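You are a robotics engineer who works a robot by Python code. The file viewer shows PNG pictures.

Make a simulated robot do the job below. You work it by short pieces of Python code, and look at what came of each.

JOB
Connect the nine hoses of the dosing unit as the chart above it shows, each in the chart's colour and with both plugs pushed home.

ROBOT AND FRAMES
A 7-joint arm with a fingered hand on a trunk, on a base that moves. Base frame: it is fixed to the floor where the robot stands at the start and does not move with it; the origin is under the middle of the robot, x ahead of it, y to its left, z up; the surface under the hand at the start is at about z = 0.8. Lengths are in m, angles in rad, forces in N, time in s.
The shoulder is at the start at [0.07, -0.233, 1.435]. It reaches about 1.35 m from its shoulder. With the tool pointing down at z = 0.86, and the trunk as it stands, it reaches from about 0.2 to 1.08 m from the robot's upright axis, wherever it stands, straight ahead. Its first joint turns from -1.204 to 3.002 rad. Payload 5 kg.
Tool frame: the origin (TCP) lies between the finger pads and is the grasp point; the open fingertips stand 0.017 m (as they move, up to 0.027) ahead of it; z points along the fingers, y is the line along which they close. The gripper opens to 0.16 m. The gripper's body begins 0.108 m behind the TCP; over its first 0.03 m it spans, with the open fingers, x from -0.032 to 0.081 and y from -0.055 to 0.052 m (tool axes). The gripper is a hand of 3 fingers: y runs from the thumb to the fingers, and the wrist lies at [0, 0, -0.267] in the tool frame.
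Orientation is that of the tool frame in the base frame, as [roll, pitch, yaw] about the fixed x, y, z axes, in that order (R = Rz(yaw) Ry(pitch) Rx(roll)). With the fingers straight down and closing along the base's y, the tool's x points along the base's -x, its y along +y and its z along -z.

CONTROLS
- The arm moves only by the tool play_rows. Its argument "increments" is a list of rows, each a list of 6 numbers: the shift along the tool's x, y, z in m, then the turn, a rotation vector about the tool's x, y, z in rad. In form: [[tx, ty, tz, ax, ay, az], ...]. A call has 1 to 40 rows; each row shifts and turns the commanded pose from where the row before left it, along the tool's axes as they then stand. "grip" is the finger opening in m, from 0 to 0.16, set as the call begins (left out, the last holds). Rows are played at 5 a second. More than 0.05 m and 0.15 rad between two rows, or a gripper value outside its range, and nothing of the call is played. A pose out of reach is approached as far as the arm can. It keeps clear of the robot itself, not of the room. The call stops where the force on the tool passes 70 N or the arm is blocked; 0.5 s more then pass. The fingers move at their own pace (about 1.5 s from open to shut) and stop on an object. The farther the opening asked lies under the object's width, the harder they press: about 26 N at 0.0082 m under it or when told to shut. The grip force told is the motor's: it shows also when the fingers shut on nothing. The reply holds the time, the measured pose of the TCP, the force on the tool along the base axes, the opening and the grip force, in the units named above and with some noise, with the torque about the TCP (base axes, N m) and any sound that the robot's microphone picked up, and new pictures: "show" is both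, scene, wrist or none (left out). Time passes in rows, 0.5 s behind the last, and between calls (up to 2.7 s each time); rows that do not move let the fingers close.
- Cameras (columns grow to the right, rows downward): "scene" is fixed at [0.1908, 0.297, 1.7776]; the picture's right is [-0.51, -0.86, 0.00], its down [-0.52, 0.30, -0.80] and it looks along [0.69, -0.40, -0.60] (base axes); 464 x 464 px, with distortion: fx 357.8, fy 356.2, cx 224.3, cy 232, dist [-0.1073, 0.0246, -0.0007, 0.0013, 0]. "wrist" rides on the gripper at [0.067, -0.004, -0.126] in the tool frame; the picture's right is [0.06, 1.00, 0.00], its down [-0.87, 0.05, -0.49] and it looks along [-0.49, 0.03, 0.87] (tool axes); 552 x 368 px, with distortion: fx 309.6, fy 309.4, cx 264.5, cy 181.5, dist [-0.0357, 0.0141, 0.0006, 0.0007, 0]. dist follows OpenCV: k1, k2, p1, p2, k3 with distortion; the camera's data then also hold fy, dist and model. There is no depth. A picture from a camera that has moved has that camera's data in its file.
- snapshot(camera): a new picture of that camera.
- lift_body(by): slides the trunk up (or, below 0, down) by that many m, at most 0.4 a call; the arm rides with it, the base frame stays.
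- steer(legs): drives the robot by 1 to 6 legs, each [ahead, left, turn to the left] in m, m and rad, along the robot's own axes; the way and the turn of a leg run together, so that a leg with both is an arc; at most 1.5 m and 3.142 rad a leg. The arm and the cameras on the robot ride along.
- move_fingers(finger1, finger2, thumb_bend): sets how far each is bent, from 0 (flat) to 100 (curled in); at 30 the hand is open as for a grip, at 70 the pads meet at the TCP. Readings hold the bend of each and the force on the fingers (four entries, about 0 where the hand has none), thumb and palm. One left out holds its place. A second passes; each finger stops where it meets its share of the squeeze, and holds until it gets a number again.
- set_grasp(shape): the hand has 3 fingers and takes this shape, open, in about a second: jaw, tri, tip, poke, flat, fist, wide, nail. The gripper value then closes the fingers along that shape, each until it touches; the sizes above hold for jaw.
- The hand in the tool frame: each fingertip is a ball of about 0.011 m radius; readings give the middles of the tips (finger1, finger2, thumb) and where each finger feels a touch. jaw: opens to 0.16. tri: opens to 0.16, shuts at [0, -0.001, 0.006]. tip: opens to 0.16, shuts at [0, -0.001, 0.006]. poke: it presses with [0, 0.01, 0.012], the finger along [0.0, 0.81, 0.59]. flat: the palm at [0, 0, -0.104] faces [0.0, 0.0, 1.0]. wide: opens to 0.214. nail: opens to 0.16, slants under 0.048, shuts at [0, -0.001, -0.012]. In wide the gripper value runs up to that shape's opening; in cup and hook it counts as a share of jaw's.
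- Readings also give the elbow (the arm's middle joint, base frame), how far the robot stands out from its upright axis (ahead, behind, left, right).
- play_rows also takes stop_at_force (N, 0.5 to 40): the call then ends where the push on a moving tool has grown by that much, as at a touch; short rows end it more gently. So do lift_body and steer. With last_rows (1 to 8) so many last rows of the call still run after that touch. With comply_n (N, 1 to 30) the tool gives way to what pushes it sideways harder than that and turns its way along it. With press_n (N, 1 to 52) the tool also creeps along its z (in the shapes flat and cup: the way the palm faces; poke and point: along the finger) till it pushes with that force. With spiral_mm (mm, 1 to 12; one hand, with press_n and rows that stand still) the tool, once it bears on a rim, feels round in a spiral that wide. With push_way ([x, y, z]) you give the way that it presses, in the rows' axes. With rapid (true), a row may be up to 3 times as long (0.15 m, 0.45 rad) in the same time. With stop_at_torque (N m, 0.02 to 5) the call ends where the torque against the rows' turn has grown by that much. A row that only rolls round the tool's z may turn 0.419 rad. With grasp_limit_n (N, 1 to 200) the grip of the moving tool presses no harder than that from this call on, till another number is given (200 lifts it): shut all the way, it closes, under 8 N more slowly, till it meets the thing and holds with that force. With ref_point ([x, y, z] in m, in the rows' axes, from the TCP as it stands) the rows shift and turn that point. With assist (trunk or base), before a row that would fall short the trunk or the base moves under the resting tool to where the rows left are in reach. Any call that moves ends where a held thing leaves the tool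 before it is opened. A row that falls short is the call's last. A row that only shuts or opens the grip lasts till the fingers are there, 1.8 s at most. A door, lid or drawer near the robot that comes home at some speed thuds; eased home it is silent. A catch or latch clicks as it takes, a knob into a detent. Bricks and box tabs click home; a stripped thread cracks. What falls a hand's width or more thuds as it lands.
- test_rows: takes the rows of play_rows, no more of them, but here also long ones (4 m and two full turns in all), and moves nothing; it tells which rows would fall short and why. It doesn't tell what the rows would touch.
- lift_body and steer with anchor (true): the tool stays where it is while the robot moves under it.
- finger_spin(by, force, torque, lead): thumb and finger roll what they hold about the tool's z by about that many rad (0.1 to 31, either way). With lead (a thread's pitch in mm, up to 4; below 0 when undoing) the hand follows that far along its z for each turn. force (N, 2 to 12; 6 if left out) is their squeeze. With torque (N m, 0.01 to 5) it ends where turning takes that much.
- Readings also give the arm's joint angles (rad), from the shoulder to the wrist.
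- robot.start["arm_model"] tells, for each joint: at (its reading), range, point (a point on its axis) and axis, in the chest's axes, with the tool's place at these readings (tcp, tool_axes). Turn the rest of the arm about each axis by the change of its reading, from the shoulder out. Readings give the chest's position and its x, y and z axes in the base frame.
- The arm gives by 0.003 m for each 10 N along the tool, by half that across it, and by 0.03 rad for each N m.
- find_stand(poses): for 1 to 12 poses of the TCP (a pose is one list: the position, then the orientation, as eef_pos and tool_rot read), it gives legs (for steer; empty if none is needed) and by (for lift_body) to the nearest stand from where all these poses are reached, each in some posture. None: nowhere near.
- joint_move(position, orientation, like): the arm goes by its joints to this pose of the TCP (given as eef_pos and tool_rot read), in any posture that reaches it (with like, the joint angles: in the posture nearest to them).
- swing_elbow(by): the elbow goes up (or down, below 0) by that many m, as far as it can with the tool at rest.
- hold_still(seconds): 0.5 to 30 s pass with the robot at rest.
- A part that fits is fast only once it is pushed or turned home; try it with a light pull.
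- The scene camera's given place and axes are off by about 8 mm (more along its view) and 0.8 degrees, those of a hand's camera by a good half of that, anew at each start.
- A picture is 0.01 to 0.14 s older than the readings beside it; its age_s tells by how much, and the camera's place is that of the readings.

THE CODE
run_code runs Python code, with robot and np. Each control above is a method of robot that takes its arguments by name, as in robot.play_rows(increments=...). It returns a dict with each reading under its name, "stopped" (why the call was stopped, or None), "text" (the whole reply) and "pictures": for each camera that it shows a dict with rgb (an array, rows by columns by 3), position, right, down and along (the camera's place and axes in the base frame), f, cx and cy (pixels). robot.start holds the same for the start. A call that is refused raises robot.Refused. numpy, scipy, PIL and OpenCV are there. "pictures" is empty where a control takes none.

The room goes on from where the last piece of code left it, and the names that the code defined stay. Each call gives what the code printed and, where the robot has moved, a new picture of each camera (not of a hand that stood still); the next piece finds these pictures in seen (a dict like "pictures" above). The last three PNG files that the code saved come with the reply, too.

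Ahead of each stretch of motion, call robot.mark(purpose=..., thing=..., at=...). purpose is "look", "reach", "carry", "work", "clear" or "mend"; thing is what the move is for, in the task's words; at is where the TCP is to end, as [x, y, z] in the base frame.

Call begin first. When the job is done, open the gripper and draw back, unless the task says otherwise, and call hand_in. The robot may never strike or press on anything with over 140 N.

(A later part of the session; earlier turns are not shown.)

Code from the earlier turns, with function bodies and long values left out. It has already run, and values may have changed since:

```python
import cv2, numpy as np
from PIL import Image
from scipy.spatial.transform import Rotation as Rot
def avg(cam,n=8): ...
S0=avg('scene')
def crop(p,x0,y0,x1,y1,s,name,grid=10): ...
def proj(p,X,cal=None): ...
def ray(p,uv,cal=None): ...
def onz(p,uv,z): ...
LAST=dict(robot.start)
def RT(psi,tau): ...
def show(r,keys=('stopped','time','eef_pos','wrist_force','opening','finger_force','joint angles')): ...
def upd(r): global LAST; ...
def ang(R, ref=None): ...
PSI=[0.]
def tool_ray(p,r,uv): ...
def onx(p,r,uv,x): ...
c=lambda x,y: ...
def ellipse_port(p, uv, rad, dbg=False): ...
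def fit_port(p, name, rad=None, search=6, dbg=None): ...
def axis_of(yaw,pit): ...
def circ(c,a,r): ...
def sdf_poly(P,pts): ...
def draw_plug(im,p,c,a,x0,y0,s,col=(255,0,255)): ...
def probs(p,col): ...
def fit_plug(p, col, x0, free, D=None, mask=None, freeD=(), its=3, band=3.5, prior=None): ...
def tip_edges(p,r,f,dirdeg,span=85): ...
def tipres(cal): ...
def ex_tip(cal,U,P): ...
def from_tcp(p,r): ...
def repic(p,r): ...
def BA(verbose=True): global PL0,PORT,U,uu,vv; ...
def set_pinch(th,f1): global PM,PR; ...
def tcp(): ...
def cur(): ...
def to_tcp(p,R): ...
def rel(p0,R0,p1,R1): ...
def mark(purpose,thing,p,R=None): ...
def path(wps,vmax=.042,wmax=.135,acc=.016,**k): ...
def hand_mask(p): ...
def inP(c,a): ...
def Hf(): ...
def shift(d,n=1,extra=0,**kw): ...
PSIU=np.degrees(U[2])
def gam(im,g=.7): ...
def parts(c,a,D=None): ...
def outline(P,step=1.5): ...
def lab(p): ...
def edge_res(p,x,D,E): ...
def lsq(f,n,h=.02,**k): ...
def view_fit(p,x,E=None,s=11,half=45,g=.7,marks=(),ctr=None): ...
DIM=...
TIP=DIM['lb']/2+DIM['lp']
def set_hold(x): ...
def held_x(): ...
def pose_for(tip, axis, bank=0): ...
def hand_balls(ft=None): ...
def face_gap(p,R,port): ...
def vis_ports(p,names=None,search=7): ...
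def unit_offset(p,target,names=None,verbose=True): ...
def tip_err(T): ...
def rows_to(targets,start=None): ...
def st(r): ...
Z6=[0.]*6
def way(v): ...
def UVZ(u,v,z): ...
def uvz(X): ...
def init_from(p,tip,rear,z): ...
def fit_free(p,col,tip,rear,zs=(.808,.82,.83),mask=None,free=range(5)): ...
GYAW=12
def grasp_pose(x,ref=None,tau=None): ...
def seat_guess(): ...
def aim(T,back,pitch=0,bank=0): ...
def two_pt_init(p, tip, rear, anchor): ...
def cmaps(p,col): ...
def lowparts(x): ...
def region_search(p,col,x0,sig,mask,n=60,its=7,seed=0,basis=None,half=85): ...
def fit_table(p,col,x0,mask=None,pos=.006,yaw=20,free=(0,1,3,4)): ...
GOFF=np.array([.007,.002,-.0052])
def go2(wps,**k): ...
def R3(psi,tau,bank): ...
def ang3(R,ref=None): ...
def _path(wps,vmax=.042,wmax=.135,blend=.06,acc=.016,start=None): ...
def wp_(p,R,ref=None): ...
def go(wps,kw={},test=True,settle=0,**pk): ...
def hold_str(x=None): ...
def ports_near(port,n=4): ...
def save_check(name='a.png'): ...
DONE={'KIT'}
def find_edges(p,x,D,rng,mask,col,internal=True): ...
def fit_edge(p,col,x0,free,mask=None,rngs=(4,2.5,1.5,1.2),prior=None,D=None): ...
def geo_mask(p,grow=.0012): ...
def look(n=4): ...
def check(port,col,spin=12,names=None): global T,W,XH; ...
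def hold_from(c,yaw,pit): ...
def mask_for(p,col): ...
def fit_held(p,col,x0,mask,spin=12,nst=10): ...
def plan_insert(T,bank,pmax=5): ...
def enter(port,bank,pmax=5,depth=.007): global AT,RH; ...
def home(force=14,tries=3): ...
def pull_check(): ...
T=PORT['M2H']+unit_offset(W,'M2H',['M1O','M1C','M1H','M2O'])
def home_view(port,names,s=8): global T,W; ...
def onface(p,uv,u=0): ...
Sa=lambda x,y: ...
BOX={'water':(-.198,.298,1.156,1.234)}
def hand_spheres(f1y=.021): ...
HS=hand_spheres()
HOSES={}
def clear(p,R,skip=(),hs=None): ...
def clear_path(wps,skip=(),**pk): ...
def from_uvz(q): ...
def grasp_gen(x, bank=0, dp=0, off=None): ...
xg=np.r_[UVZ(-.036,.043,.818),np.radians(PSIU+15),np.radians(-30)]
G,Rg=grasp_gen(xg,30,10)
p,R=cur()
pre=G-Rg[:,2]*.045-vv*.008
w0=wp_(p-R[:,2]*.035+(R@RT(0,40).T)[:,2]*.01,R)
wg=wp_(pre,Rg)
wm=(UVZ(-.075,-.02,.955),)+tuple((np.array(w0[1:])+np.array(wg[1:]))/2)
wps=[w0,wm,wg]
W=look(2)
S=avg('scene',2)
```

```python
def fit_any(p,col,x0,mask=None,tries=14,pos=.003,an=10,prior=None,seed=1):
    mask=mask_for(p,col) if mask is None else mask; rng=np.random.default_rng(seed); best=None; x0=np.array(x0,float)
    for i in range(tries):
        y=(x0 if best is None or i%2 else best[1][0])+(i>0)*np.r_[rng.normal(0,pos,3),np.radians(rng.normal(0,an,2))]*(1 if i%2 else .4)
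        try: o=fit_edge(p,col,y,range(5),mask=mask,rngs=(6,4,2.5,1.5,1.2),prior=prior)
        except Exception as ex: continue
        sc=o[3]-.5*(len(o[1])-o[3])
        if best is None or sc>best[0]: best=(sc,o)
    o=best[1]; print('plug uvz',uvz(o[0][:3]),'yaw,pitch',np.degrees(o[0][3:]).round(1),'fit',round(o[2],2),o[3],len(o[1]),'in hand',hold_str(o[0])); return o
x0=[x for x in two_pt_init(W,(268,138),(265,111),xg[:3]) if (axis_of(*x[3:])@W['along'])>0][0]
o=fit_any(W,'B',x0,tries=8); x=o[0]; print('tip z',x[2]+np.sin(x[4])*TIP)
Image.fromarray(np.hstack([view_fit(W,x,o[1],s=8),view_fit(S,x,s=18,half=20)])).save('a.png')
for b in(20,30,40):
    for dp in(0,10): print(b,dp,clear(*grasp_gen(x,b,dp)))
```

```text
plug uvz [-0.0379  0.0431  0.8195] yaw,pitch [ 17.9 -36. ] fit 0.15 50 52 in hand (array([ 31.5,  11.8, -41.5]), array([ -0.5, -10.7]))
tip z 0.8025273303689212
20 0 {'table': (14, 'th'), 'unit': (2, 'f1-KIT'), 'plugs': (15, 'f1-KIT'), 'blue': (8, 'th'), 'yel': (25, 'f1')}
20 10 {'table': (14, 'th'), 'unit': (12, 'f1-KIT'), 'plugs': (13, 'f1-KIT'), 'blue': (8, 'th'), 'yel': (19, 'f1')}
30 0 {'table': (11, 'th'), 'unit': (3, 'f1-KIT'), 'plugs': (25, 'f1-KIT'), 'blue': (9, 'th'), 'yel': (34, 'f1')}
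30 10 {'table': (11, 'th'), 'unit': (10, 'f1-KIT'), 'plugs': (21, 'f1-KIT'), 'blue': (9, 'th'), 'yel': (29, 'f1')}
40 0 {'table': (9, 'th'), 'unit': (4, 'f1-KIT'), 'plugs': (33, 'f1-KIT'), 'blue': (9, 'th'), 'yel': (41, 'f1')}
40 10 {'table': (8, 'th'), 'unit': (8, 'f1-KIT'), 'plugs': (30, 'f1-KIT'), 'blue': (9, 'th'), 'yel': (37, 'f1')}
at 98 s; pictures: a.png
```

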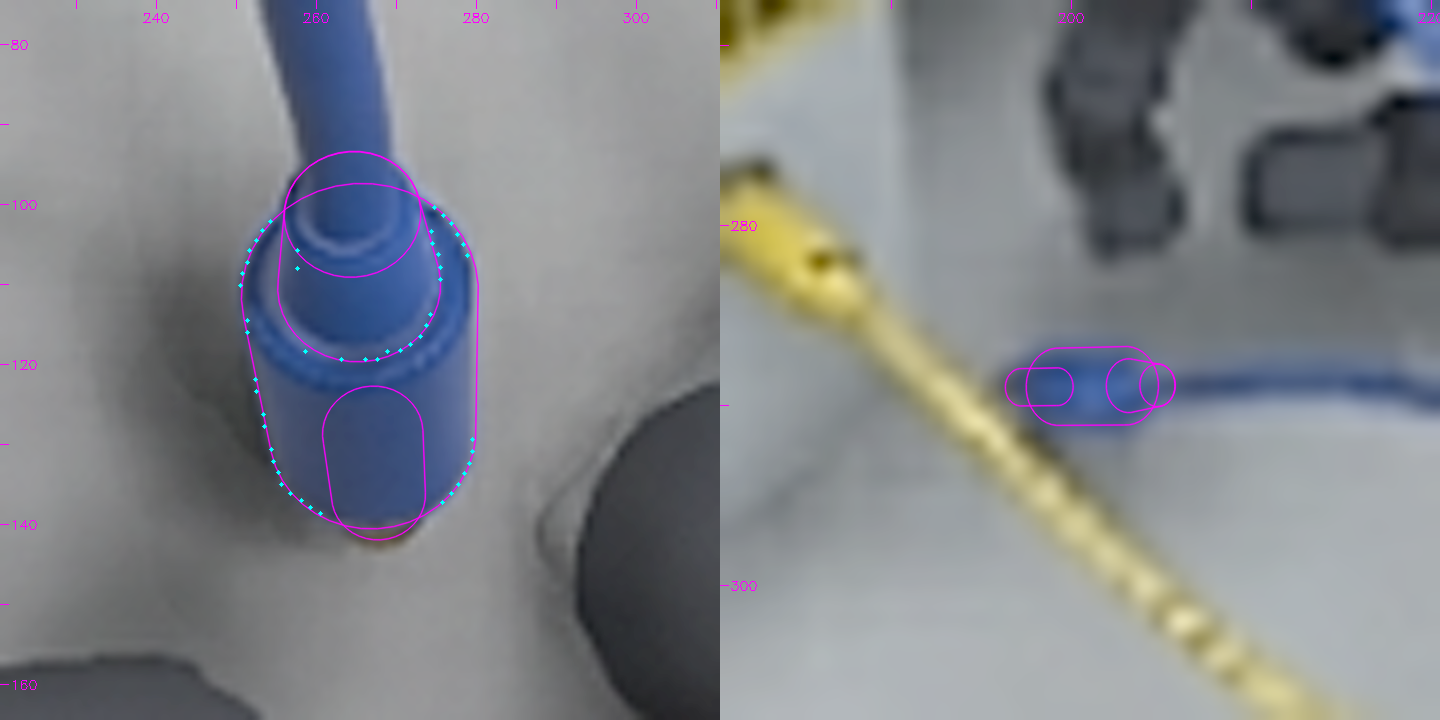

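```python
x[4]=np.radians(-34)
OFFA=[.0065,.002,-.0035]
G,Rg=grasp_gen(x,30,10,OFFA); up=(Rg@RT(0,50).T)[:,2]
mark('reach','blue hose, second plug',G,Rg)
r=go([wp_(G+up*.016,Rg)],vmax=.02,acc=.008,settle=1)
W=look(1); o=fit_any(W,'B',x,tries=4,pos=.0015,an=4,prior=lambda y:(y[:3]-x[:3])/.003); x=o[0]; a1=view_fit(W,x,o[1],s=7)
G,Rg=grasp_gen(x,30,10,OFFA)
r=go2([wp_(G,Rg)],vmax=.008,acc=.005,settle=1)
W=look(1); o=fit_any(W,'B',x,tries=4,pos=.0015,an=4,prior=lambda y:(y[:3]-x[:3])/.003); x=o[0]
Image.fromarray(np.hstack([a1,view_fit(W,x,o[1],s=7)])).save('a.png'); print(((grasp_gen(x,30,10,OFFA)[0]-cur()[0])@(Rg@RT(0,50).T)*1000).round(1))
```

```text
6 rows; err mm [ 2.  -2.2  2.9] ang [-10.    8.4  16.5] | None t 99.0 F [1.1, -0.2, 0.5] ff [0.0, 0.0, 0.1, 0.0, 0.0, 0.0] 
plug uvz [-0.037   0.0416  0.8194] yaw,pitch [ 16.2 -34. ] fit 0.12 64 69 in hand (array([  4. ,   2.1, -23.4]), array([11.1, -8.9]))
5 rows; err mm [-1.4  1.8  0.4] ang [-11.9   8.4  16.8] | None t 100.1 F [0.7, 0.3, 1.1] ff [0.0, 0.0, 0.0, 0.1, 0.0, 0.0] 
plug uvz [-0.0398  0.0444  0.8214] yaw,pitch [ 16.3 -36.3] fit 0.21 46 56 in hand (array([ 3.2,  2.2, -4.2]), array([ 11.4, -11.8]))
[-2.5  0.3  0.1]
at 100 s; pictures: scene, wrist, a.png
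```

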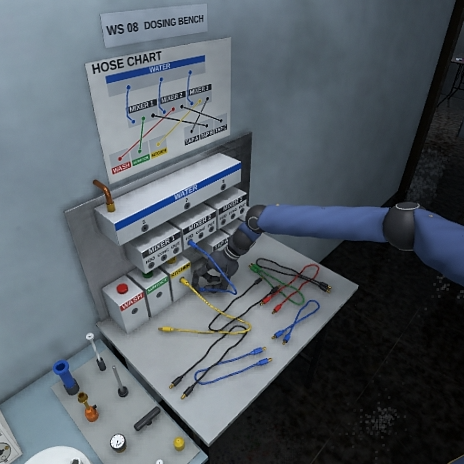

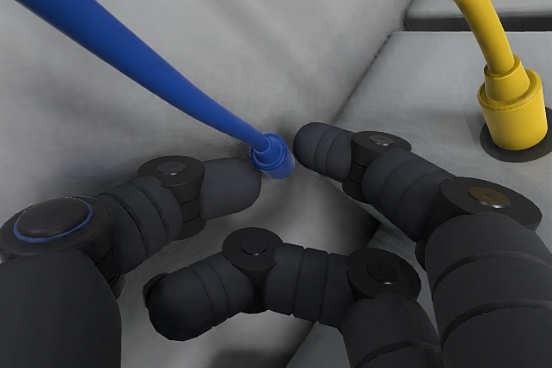

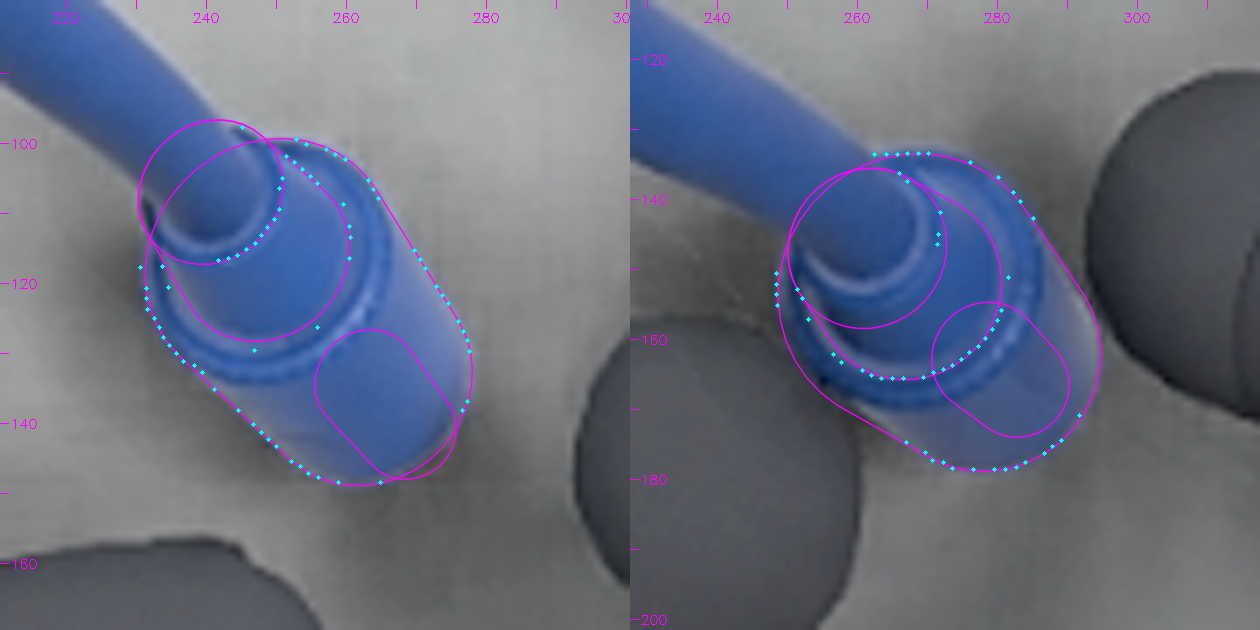

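```python
r=upd(robot.move_fingers(finger1=78)); st(r); print(r['fingertips'],r.get('touch'),r['bend'])
W=look(1); hold_from([3.5,0,-4.5],13,-9); o=fit_held(W,'B',held_x(),mask_for(W,'B'),spin=6); set_hold(o[0]); Image.fromarray(view_fit(W,o[0],o[1],s=8,half=55)).save('b.png')
assert r['finger forces'][0]>7
c,(yw,pit)=hold_str(); hold_from(c,yw,pit+4); pp,Rh=aim(PORT['W2'],.014,0,65); w=wp_(pp,Rh); p,R=cur(); a0=np.array(ang3(R,PSI[0])); a1=np.array(w[1:])
mix=lambda f:tuple(a0+(a1-a0)*f)
wps=[(UVZ(-.06,.005,.87),)+mix(.25),(UVZ(-.085,-.035,1.0),)+mix(.8),(UVZ(-.075,.0,1.13),)+mix(1),w]
print(w,clear_path(wps,skip=('blue',),vmax=.04,acc=.012,blend=.05),clear(*aim(PORT['W2'],-.016,0,65)))
mark('carry','blue hose plug to WATER 2',aim(PORT['W2'],-.016,0,65)[0],Rh)
r=go(wps,vmax=.04,acc=.012,blend=.05,settle=1)
check('W2','B',names=['W1','W2','W3','M1O','M2C','M2O','M1C']); save_check()
```

```text
None | t 101.2 F(u,v,z) [0.3 0.2 0.4] mean [0.15, 0.22, 0.07] ff [11.4, 0.1, 0.0, 0.0, 11.5, 0.1] []
[[0.014, 0.0082, 0.0011], [-0.0159, -0.0247, -0.0521], [0.0002, -0.0177, -0.0025]] [[0.011, 0.0016, 0.0067], None, [0.007, -0.0134, 0.0066]] [72.0, 100.0, 63.0]
held (array([ 2.8, -1.3, -8.6]), array([11.4, -0.6])) 0.31 25 33
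(array([ 1.00771395, -0.09264318,  1.17586184]), np.float64(-9.737416364876813), np.float64(13.596987776306447), np.float64(62.68422478816364)) (14, {'table': (15, 'th', 0), 'unit': (14, 'f1-KIT', 0), 'plugs': (26, 'f1-KIT', 0), 'yel': (31, 'f1', 0)}) {'table': (316, 'th'), 'unit': (1, 'f1-water'), 'plugs': (98, 'th-M2H'), 'blue': (102, 'th'), 'yel': (252, 'th')}
15 rows; err mm [-1.7  0.4  0.4] ang [-9.4 13.9 62.7] | None t 104.7 F [-0.2, -0.2, 0.0] ff [15.6, 0.1, 0.0, 0.1, 17.4, 0.0] 
held (array([ 5.7, -1.9, -9.1]), array([11.6, 21.8])) 0.19 59 64
ports [('W2', array([3. , 1.3]), 0.997, 24), ('M1O', array([0.9, 1.5]), 1.005, 48), ('M1C', array([0.8, 1.8]), 1.005, 42)] offset u,v,z [ 0.5 -0.9  1.2]
tip err (array([-14.8,  -6.4,   1.8]), array([-16.8,   7.8]))
at 105 s; pictures: scene, wrist, b.png, a.png
```

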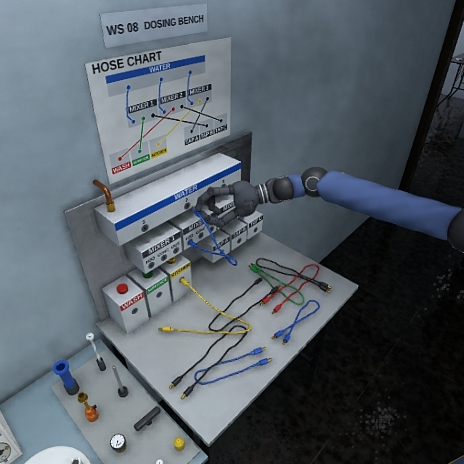

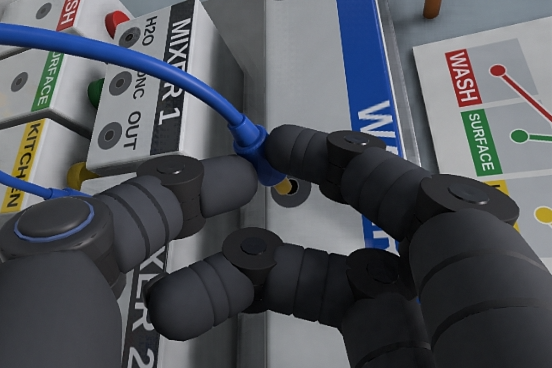

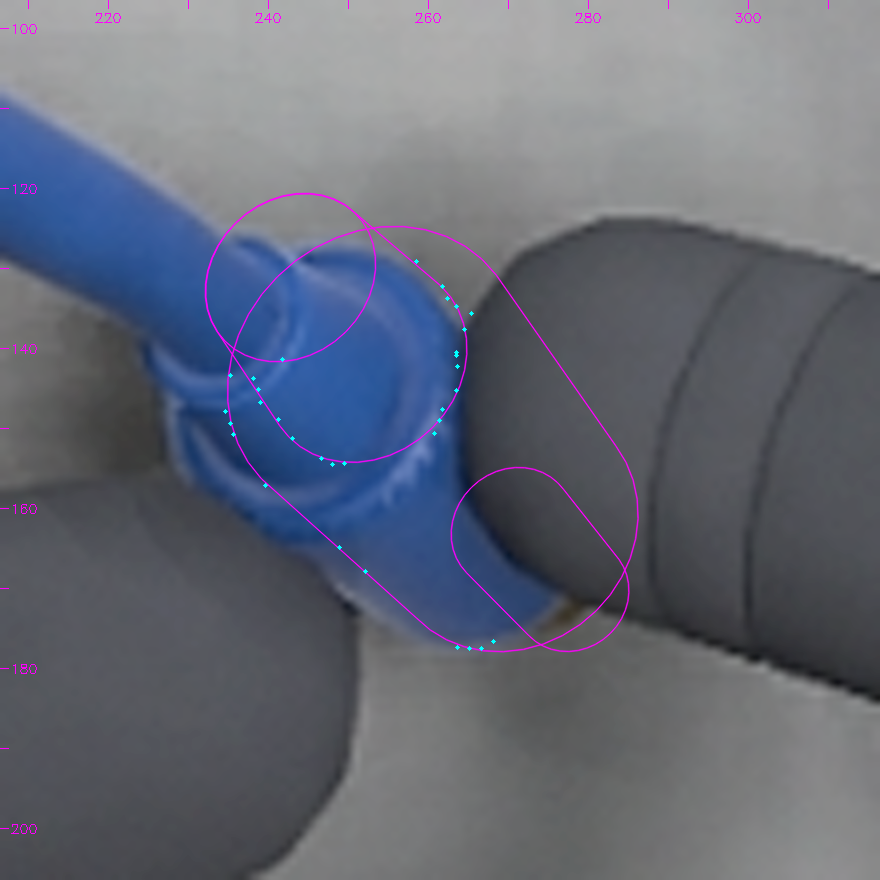

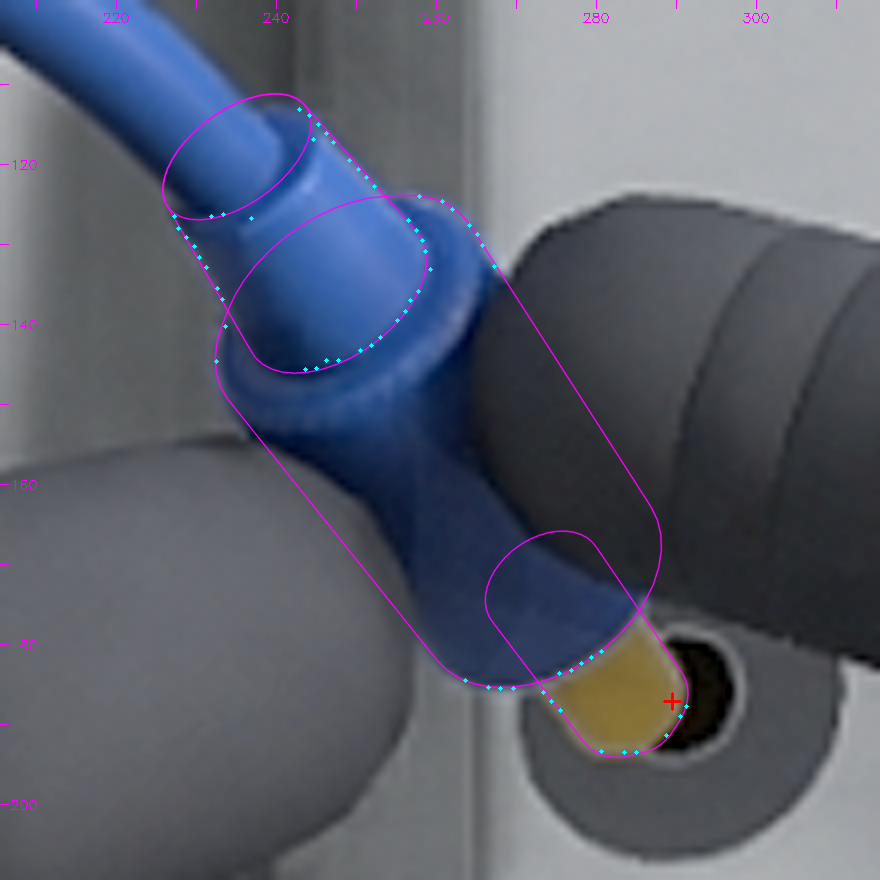

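```python
def enter(port,bank,pmax=6,depth=.008,lead=0):
    global AT,RH
    if lead:
        c,(yw,pit)=hold_str(); hold_from(c,yw,pit+lead)
    RH,AT=plan_insert(T,bank,pmax); p,R=cur(); d0=tip_err(T)[0][0]/1000; mis=max(0,hold_str()[1][1]-pmax)
    dR=Rot.from_matrix(R.T@RH).as_rotvec(); s1=min(d0+.004,-.005); q=AT(s1,0); n=max(2,int(np.ceil(max(np.linalg.norm(dR)/.06,np.linalg.norm(q-p)/.005))))
    tg=[(p+(q-p)*(i+1)/n,R@Rot.from_rotvec(dR*(i+1)/n).as_matrix()) for i in range(n)]
    tg+=[(AT(d,0),RH) for d in np.linspace(s1,.001,max(2,int(round((.001-s1)/.0025))+1))[1:]]
    tg+=[(AT(d,f),RH) for d,f in ([(.004,.15),(depth,.7)] if mis<7 else [(.003,.05),(.0045,.3),(.006,.65),(depth,1)])]
    r=upd(robot.play_rows(increments=rows_to(tg),stop_at_force=5.5)); st(r); e=tip_err(T); print('mismatch',mis,'after entering',e); return e[0][0],r
nmW=['W1','W2','W3','M1O','M2C','M2O','M1C']
old=hold_str(); check('W2','B',spin=4,names=nmW); save_check('b.png')
RH,AT=plan_insert(T,65,8); print(clear(AT(.016,1),RH))
mark('work','blue hose plug into WATER 2',AT(.016,1),RH)
d,r=enter('W2',65,pmax=8,lead=1)
W=look(1); T=PORT['W2']+unit_offset(W,'W2',['W1','W3','M1O','M2C','M2O','M1C'])
Image.fromarray(view_fit(W,np.r_[T-uu*(DIM['lb']/2+.008),U[2],0],s=8,half=55,marks=[T])).save('a.png')
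```

```text
held (array([ 5.8, -1.8, -8.6]), array([12. , 26.6])) 0.14 59 72
ports [('W2', array([3. , 0.9]), 0.999, 23), ('M1O', array([1. , 1.4]), 1.003, 48), ('M1C', array([0.9, 1.6]), 1.005, 48)] offset u,v,z [ 0.5 -0.7  1.2]
tip err (array([-15.6,  -9. ,   3.1]), array([-21.1,   9.9]))
{'table': (320, 'th'), 'unit': (1, 'f2-water'), 'plugs': (103, 'th-M2H'), 'blue': (107, 'th'), 'yel': (258, 'th')}
stopped in row 11: the force on the tool changed by as much as was asked; the commanded pose now lies on the row's line, as far along as the tool got | t 110.4 F(u,v,z) [ 2.  -0.2  1.4] mean None ff [16.4, 0.0, 0.0, 0.0, 16.7, 0.1] []
mismatch 19.6 after entering (array([ 4.4, -4.9,  0.1]), array([-18.2,   7.8]))
ports [('M1O', array([-0.1,  2.8]), 1.007, 48), ('M1C', array([0. , 2.8]), 1.002, 48)] offset u,v,z [ 1.  -1.7 -0.5]
at 111 s; pictures: scene, wrist, b.png, a.png
```

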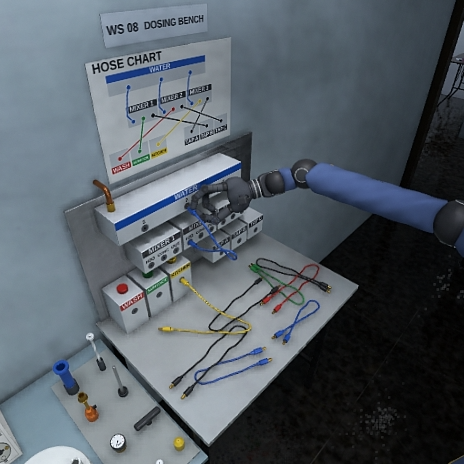

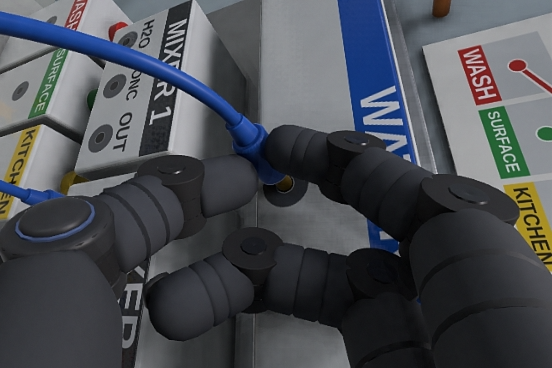

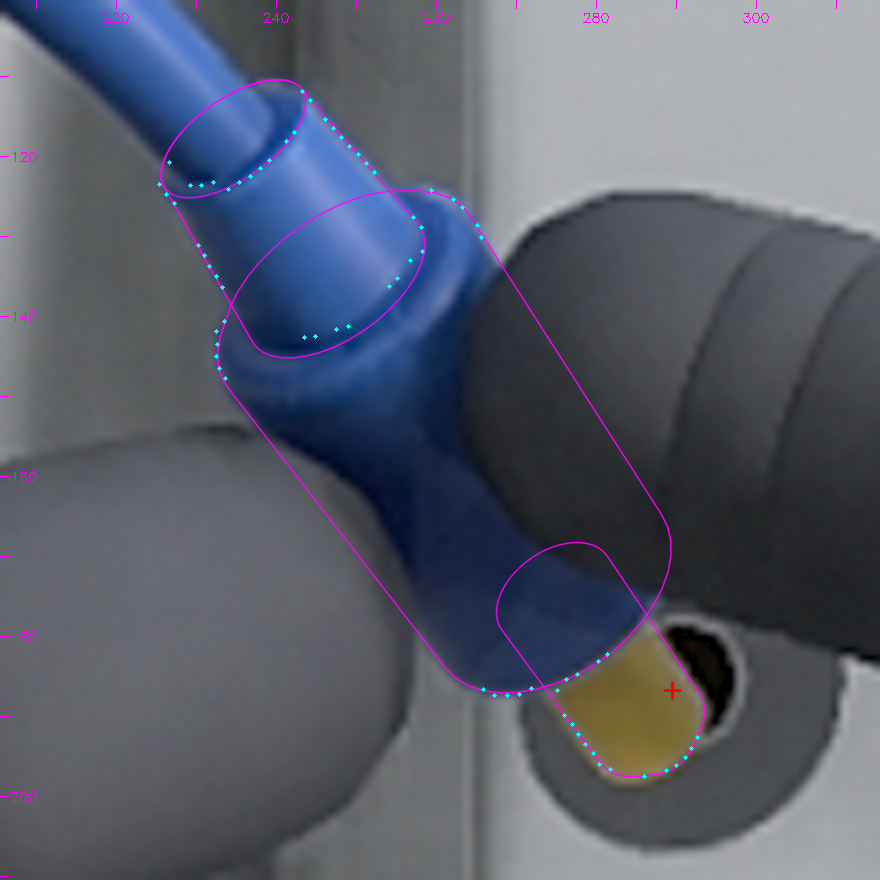

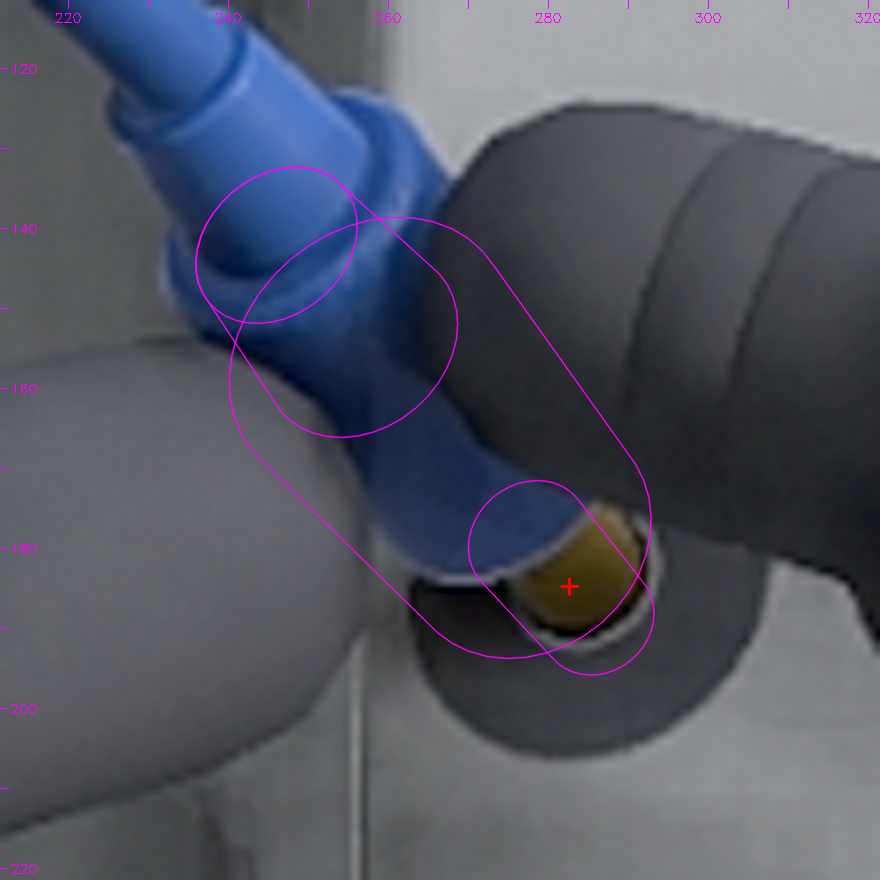

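```python
o=fit_held(W,'B',held_x(),mask_for(W,'B'),spin=8); set_hold(o[0]); print(tip_err(T))
def lever(force=5,step=.0017):
    x=held_x(); g=x[:3]-axis_of(*x[3:])*.003; d=T-g; d-=uu*(d@uu); n=max(1,int(np.ceil(np.linalg.norm(d)/step))); p,R=cur(); print('lever by',np.round([d@vv*1000,d[2]*1000],1))
    r=upd(robot.play_rows(increments=rows_to([(p+d*(i+1)/n,R) for i in range(n)])+[Z6],press_n=force,push_way=way(uu))); st(r); print(((cur()[0]-p)@np.stack([uu,vv,[0,0,1]],1)*1000).round(1)); return r
r=lever()
c,(yw,pit)=hold_str(); hold_from(c,yw,12); check('W2','B',spin=8,names=['W1','W3','M1O','M2C','M2O','M1C']); save_check()
```

```text
held (array([ 6.5, -1.5, -9.7]), array([14.8, 24.4])) 0.13 58 61
(array([ 5. , -0.9,  2.1]), array([-14.2,   9. ]))
lever by [-6.9  2.9]
None | t 112.2 F(u,v,z) [-2.9  2.5  0. ] mean None ff [14.4, 0.0, 0.1, 0.0, 17.6, 0.0] []
[ 2.2 -2.9  1.7]
held (array([  5.4,  -1.8, -10. ]), array([15.1, 13. ])) 0.2 52 61
ports [('M1O', array([1.9, 1.8]), 0.997, 48), ('M1C', array([1.8, 2.3]), 0.992, 28)] offset u,v,z [ 2.  -0.4 -0.2]
tip err (array([6. , 0.3, 1.2]), array([-3.3,  4.7]))
at 112 s; pictures: scene, wrist, a.png
```

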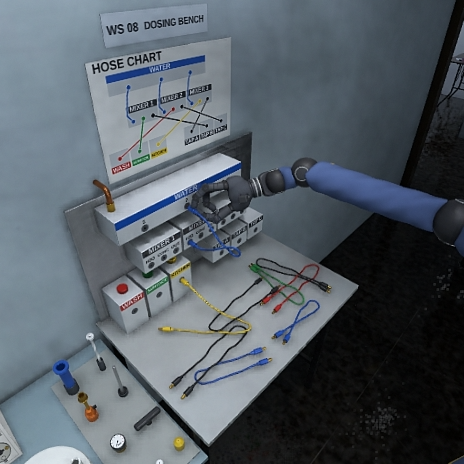

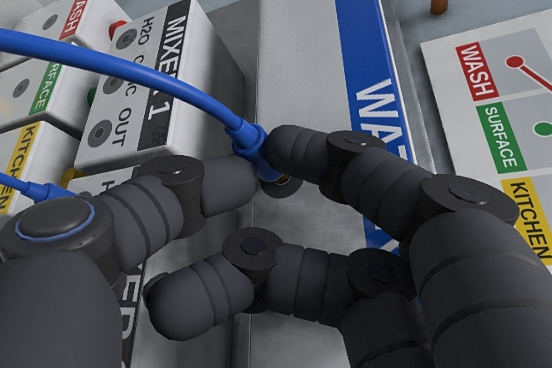

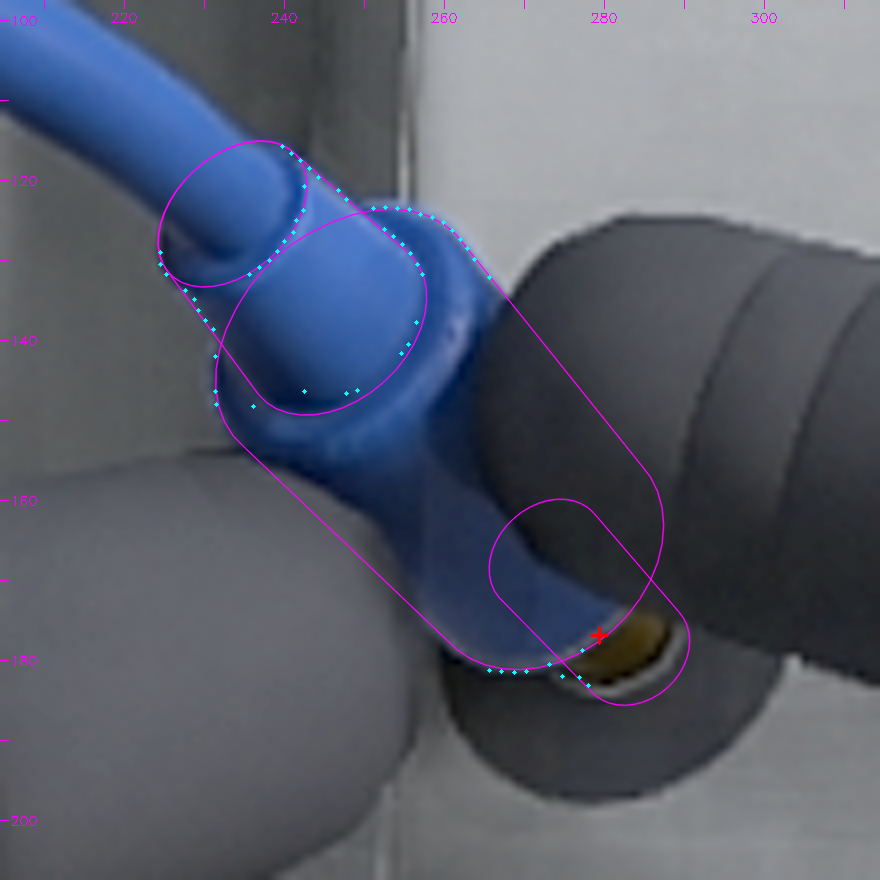

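```python
def home(force=17,tries=3,lat=.002):
    heard=False
    for i in range(tries):
        p,R=cur(); x=held_x(); d=T-(x[:3]-axis_of(*x[3:])*.003); d-=uu*(d@uu); d=d if i==0 else d*0
        d*=min(1,lat/max(np.linalg.norm(d),1e-9))
        r=upd(robot.play_rows(increments=rows_to([(p+d/2,R),(p+d,R)])+[Z6]*(7 if i==0 else 3),press_n=force+2*i,push_way=way(uu))); st(r); print('  depth',tip_err(T)[0])
        if 'snap' in str(r.get('heard','')): heard=True; break
        if r['stopped']: break
    return heard
def finish(port,names,thing,f1=64):
    r=pull_check(); a2=home_view(port,names,8)
    mark('clear',thing,cur()[0]-uu*.04)
    r=upd(robot.move_fingers(finger1=f1)); st(r); print(r['fingertips'])
    a3=home_view(port,names,8); Image.fromarray(np.hstack([a2,a3])).save('a.png'); DONE.add(port)
ok=home(); print('snap',ok)
if ok: finish('W2',['W1','W3','M1O','M2C','M2O','M1C'],'blue hose plug')
S=avg('scene',3); crop(S,150,180,350,410,6,'b.png')
```

```text
None | t 114.5 F(u,v,z) [-9.   1.6  4.9] mean [-8.06, -0.9, 0.38] ff [10.8, 7.4, 0.1, 0.0, 3.8, 0.0] []
  depth [16.  -2.9  5.9]
stopped in row 5: the held thing left the tool; the commanded pose is now the measured one | t 116.3 F(u,v,z) [-7.1 -2.8  3.1] mean [-15.33, -4.47, 3.35] ff [7.9, 8.9, 0.1, 0.0, 0.0, 0.0] []
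  depth [17.6 -8.5  6.9]
snap False
at 117 s; pictures: scene, wrist, b.png
```

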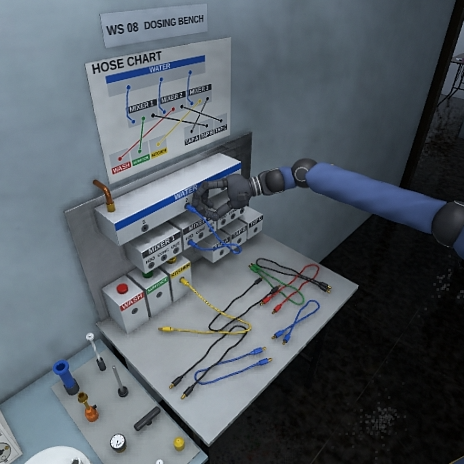

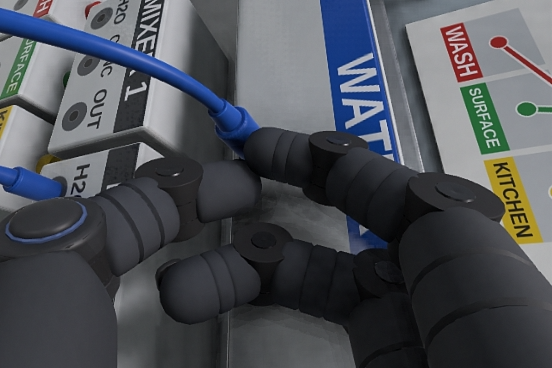

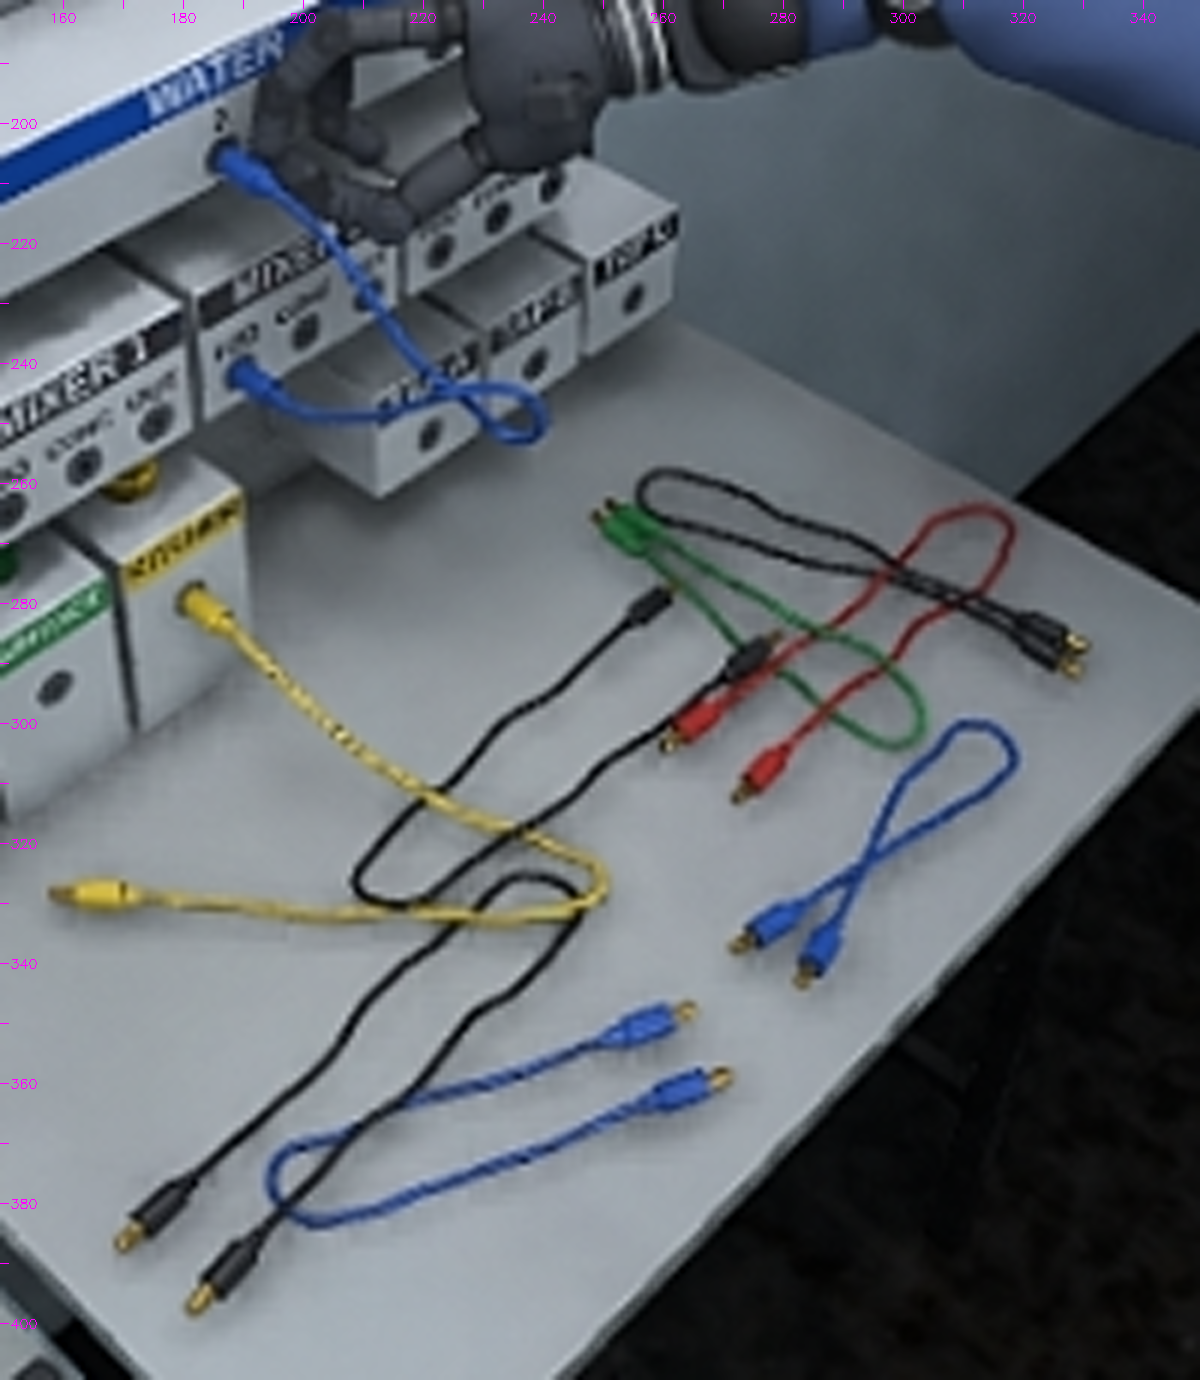

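```python
print(LAST['fingertips'],LAST['bend'])
p,R=cur(); mark('mend','blue hose plug in WATER 2',p-uu*.012)
up=(R@RT(0,40).T)[:,2]
r=go2([wp_(p-uu*.014+up*.004,R)],vmax=.008,acc=.005)
r=upd(robot.move_fingers(finger1=63,finger2=100,thumb_bend=64)); st(r); print(r['fingertips'],r['bend'])
r=upd(robot.hold_still(seconds=.5)); print(r['fingertips'],r['bend'])
W=look(2); T=PORT['W2']+unit_offset(W,'W2',['W1','W3','M1O','M2C','M2O','M1C','M1H'])
def fit_socket(p,col,T,mask=None):
    best=None
    for dep in(.0157,.012,.008,.005):
        x0=np.r_[T-uu*(DIM['lb']/2+DIM['lp']-dep),U[2],0]
        def pr(y):
            a=axis_of(*y[3:]); e=y[:3]+a*((T-y[:3])@uu/(a@uu))-T; return np.r_[e@vv/.0004,e[2]/.0004,(y[3]-U[2])/.15,y[4]/.15]
        try: o=fit_edge(p,col,x0,range(5),mask=mask_for(p,col) if mask is None else mask,rngs=(6,4,2.5,1.5,1.2),prior=pr)
        except Exception: continue
        if best is None or o[3]>best[3]: best=o
    x=best[0]; print('gap mm',round(((T-x[:3])@uu-DIM['lb']/2)*1000,1),'angles',np.round(np.degrees([x[3]-U[2],x[4]]),1),round(best[2],2),best[3],len(best[1]),'in hand',hold_str(x)); return best
o=fit_socket(W,'B',T); Image.fromarray(view_fit(W,o[0],o[1],s=8,half=55,marks=[T])).save('a.png')
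```

```text
[[0.0153, 0.0012, -0.0024], [-0.0151, -0.0225, -0.0518], [0.0001, -0.0135, -0.0038]] [75.0, 99.0, 65.0]
4 rows; err mm [0.6 2.  0.1] ang [-10.2   9.8  62.8] | None t 118.0 F [0.0, -0.1, -0.4] ff [0.0, 0.0, 0.0, 0.1, 0.0, 0.1] 
None | t 119.0 F(u,v,z) [-0.9  0.1  0. ] mean [0.4, -0.03, -0.1] ff [0.1, 0.1, 0.0, 0.1, 0.1, 0.1] []
[[0.0149, 0.0241, 0.0072], [-0.0154, -0.0255, -0.0522], [-0.0006, -0.015, -0.0027]] [63.0, 100.0, 65.0]
[[0.0149, 0.0241, 0.0072], [-0.0154, -0.0255, -0.0522], [0.0002, -0.014, -0.0024]] [63.0, 100.0, 65.0]
ports [('M1O', array([1.5, 2.9]), 1.004, 48), ('M1C', array([1.1, 3.4]), 0.983, 24), ('M1H', array([1.1, 3.3]), 0.998, 48)] offset u,v,z [ 2.2 -1.1 -0.6]
gap mm 4.2 angles [-2.7  0. ] 0.25 37 52 in hand (array([ 13.3,  -2.2, -18.9]), array([10.5,  9.2]))
at 120 s; pictures: scene, wrist, a.png
```

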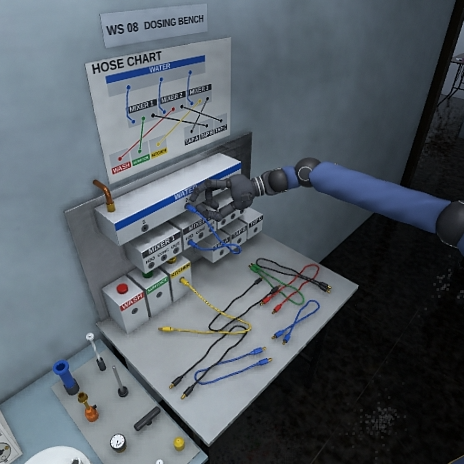

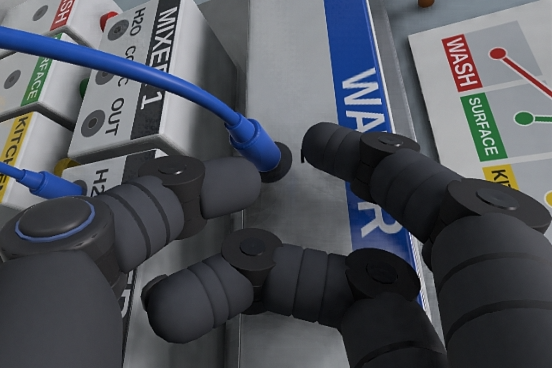

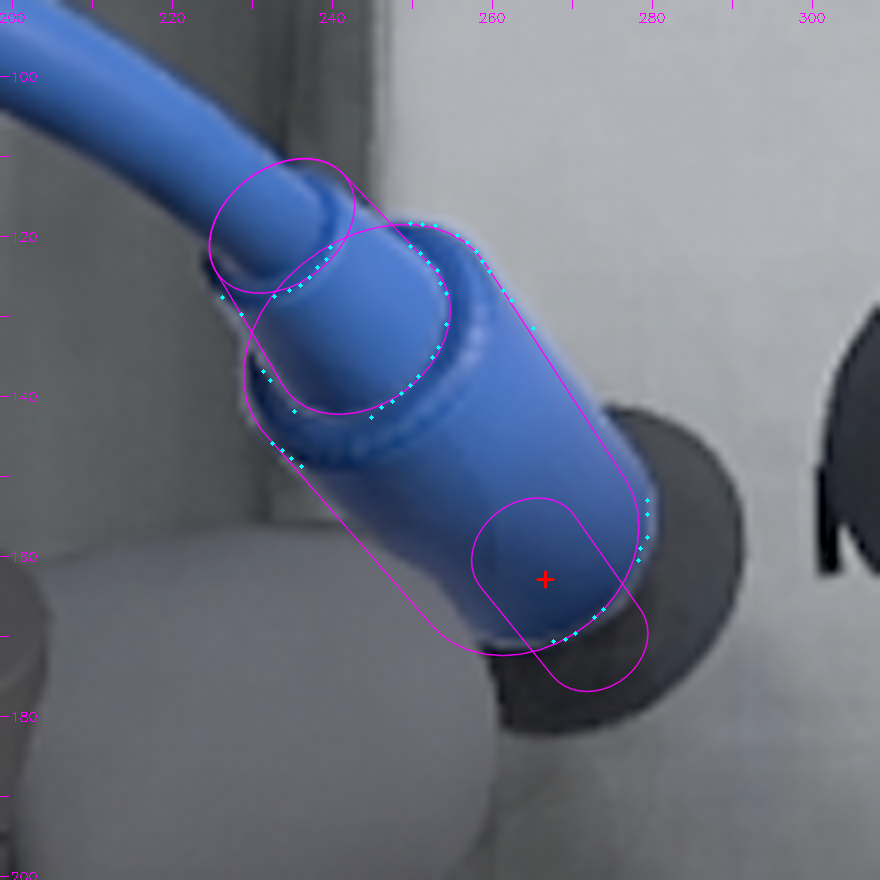

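```python
def hose3d(W,uvws,S,hp):
    hp=np.array(hp,float); hp=np.concatenate([np.linspace(a,b,20) for a,b in zip(hp,hp[1:])]); out=[]
    for uvw in uvws:
        t,d=ray(W,uvw); pts=t+d[0]*np.linspace(.03,.35,300)[:,None]; D_=np.linalg.norm(proj(S,pts)[:,None]-hp[None],axis=2).min(1); i=D_.argmin(); out.append(uvz(pts[i])); print(uvw,out[-1],D_[i].round(1))
    return out
S=avg('scene',2)
hose3d(W,[(180,88),(100,55),(2,38)],S,[(193,210),(200,215),(206,223),(213,233),(223,243)]); hose3d(W,[(2,168)],S,[(196,246),(203,249),(212,249),(227,244)])
for uv in[(227,245),(240,248)]:
    t,d=ray(S,uv); print([uvz(t+d[0]*(((PORT['M2C']-t)@vv+v_)/(d[0]@vv))) for v_ in(.06,.04,0)])
x=np.r_[T-uu*(DIM['lb']/2+.004)+[0,0,.0005],U[2],0]
OFFS=[.0055,.0015,-.0025]
G,Rg=grasp_gen(x,62,6,OFFS); print(clear(G,Rg),clear(G+uu*.005,Rg))
mark('mend','blue hose plug in WATER 2',G,Rg); up=(Rg@RT(0,46).T)[:,2]
r=go2([wp_(G+up*.008,Rg),wp_(G,Rg)],vmax=.007,acc=.005,blend=.003,settle=1)
W=look(1); T=PORT['W2']+unit_offset(W,'W2',['W1','W3','M1O','M2C','M2O','M1C','M1H']); o=fit_socket(W,'B',T); Image.fromarray(view_fit(W,o[0],o[1],s=8,half=55,marks=[T])).save('a.png')
```

```text
(180, 88) [-0.0647  0.0505  1.1607] 0.2
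(100, 55) [-0.0873  0.0506  1.146 ] 0.2
(2, 38) [-0.1045  0.0477  1.1274] 0.1
(2, 168) [-0.0453  0.0489  1.0276] 0.2
[array([-0.1826,  0.06  ,  1.1225]), array([-0.1636,  0.04  ,  1.0996]), array([-0.1256, -0.    ,  1.0539])]
[array([-0.2323,  0.06  ,  1.1403]), array([-0.215 ,  0.04  ,  1.1181]), array([-0.1805, -0.    ,  1.0736])]
{'table': (312, 'th'), 'unit': (7, 'f1-water'), 'plugs': (94, 'th-M2H'), 'blue': (98, 'th'), 'yel': (247, 'th')} {'table': (312, 'th'), 'unit': (2, 'f1-water'), 'plugs': (93, 'th-M2H'), 'blue': (96, 'th'), 'yel': (246, 'th')}
6 rows; err mm [-2.   0.3 -1.5] ang [-8.8 24.6 59.8] | None t 120.8 F [0.6, 0.6, 0.8] ff [0.0, 0.0, 0.0, 0.1, 0.0, 0.1] 
ports [('M1C', array([-0.2,  0.5]), 0.999, 48)] offset u,v,z [ 0.4  0.  -0.6]
gap mm 6.1 angles [-1.7  0.7] 0.21 48 63 in hand (array([ 2.9,  2.4, -3.3]), array([11.9, -4.2]))
at 121 s; pictures: scene, wrist, a.png
```

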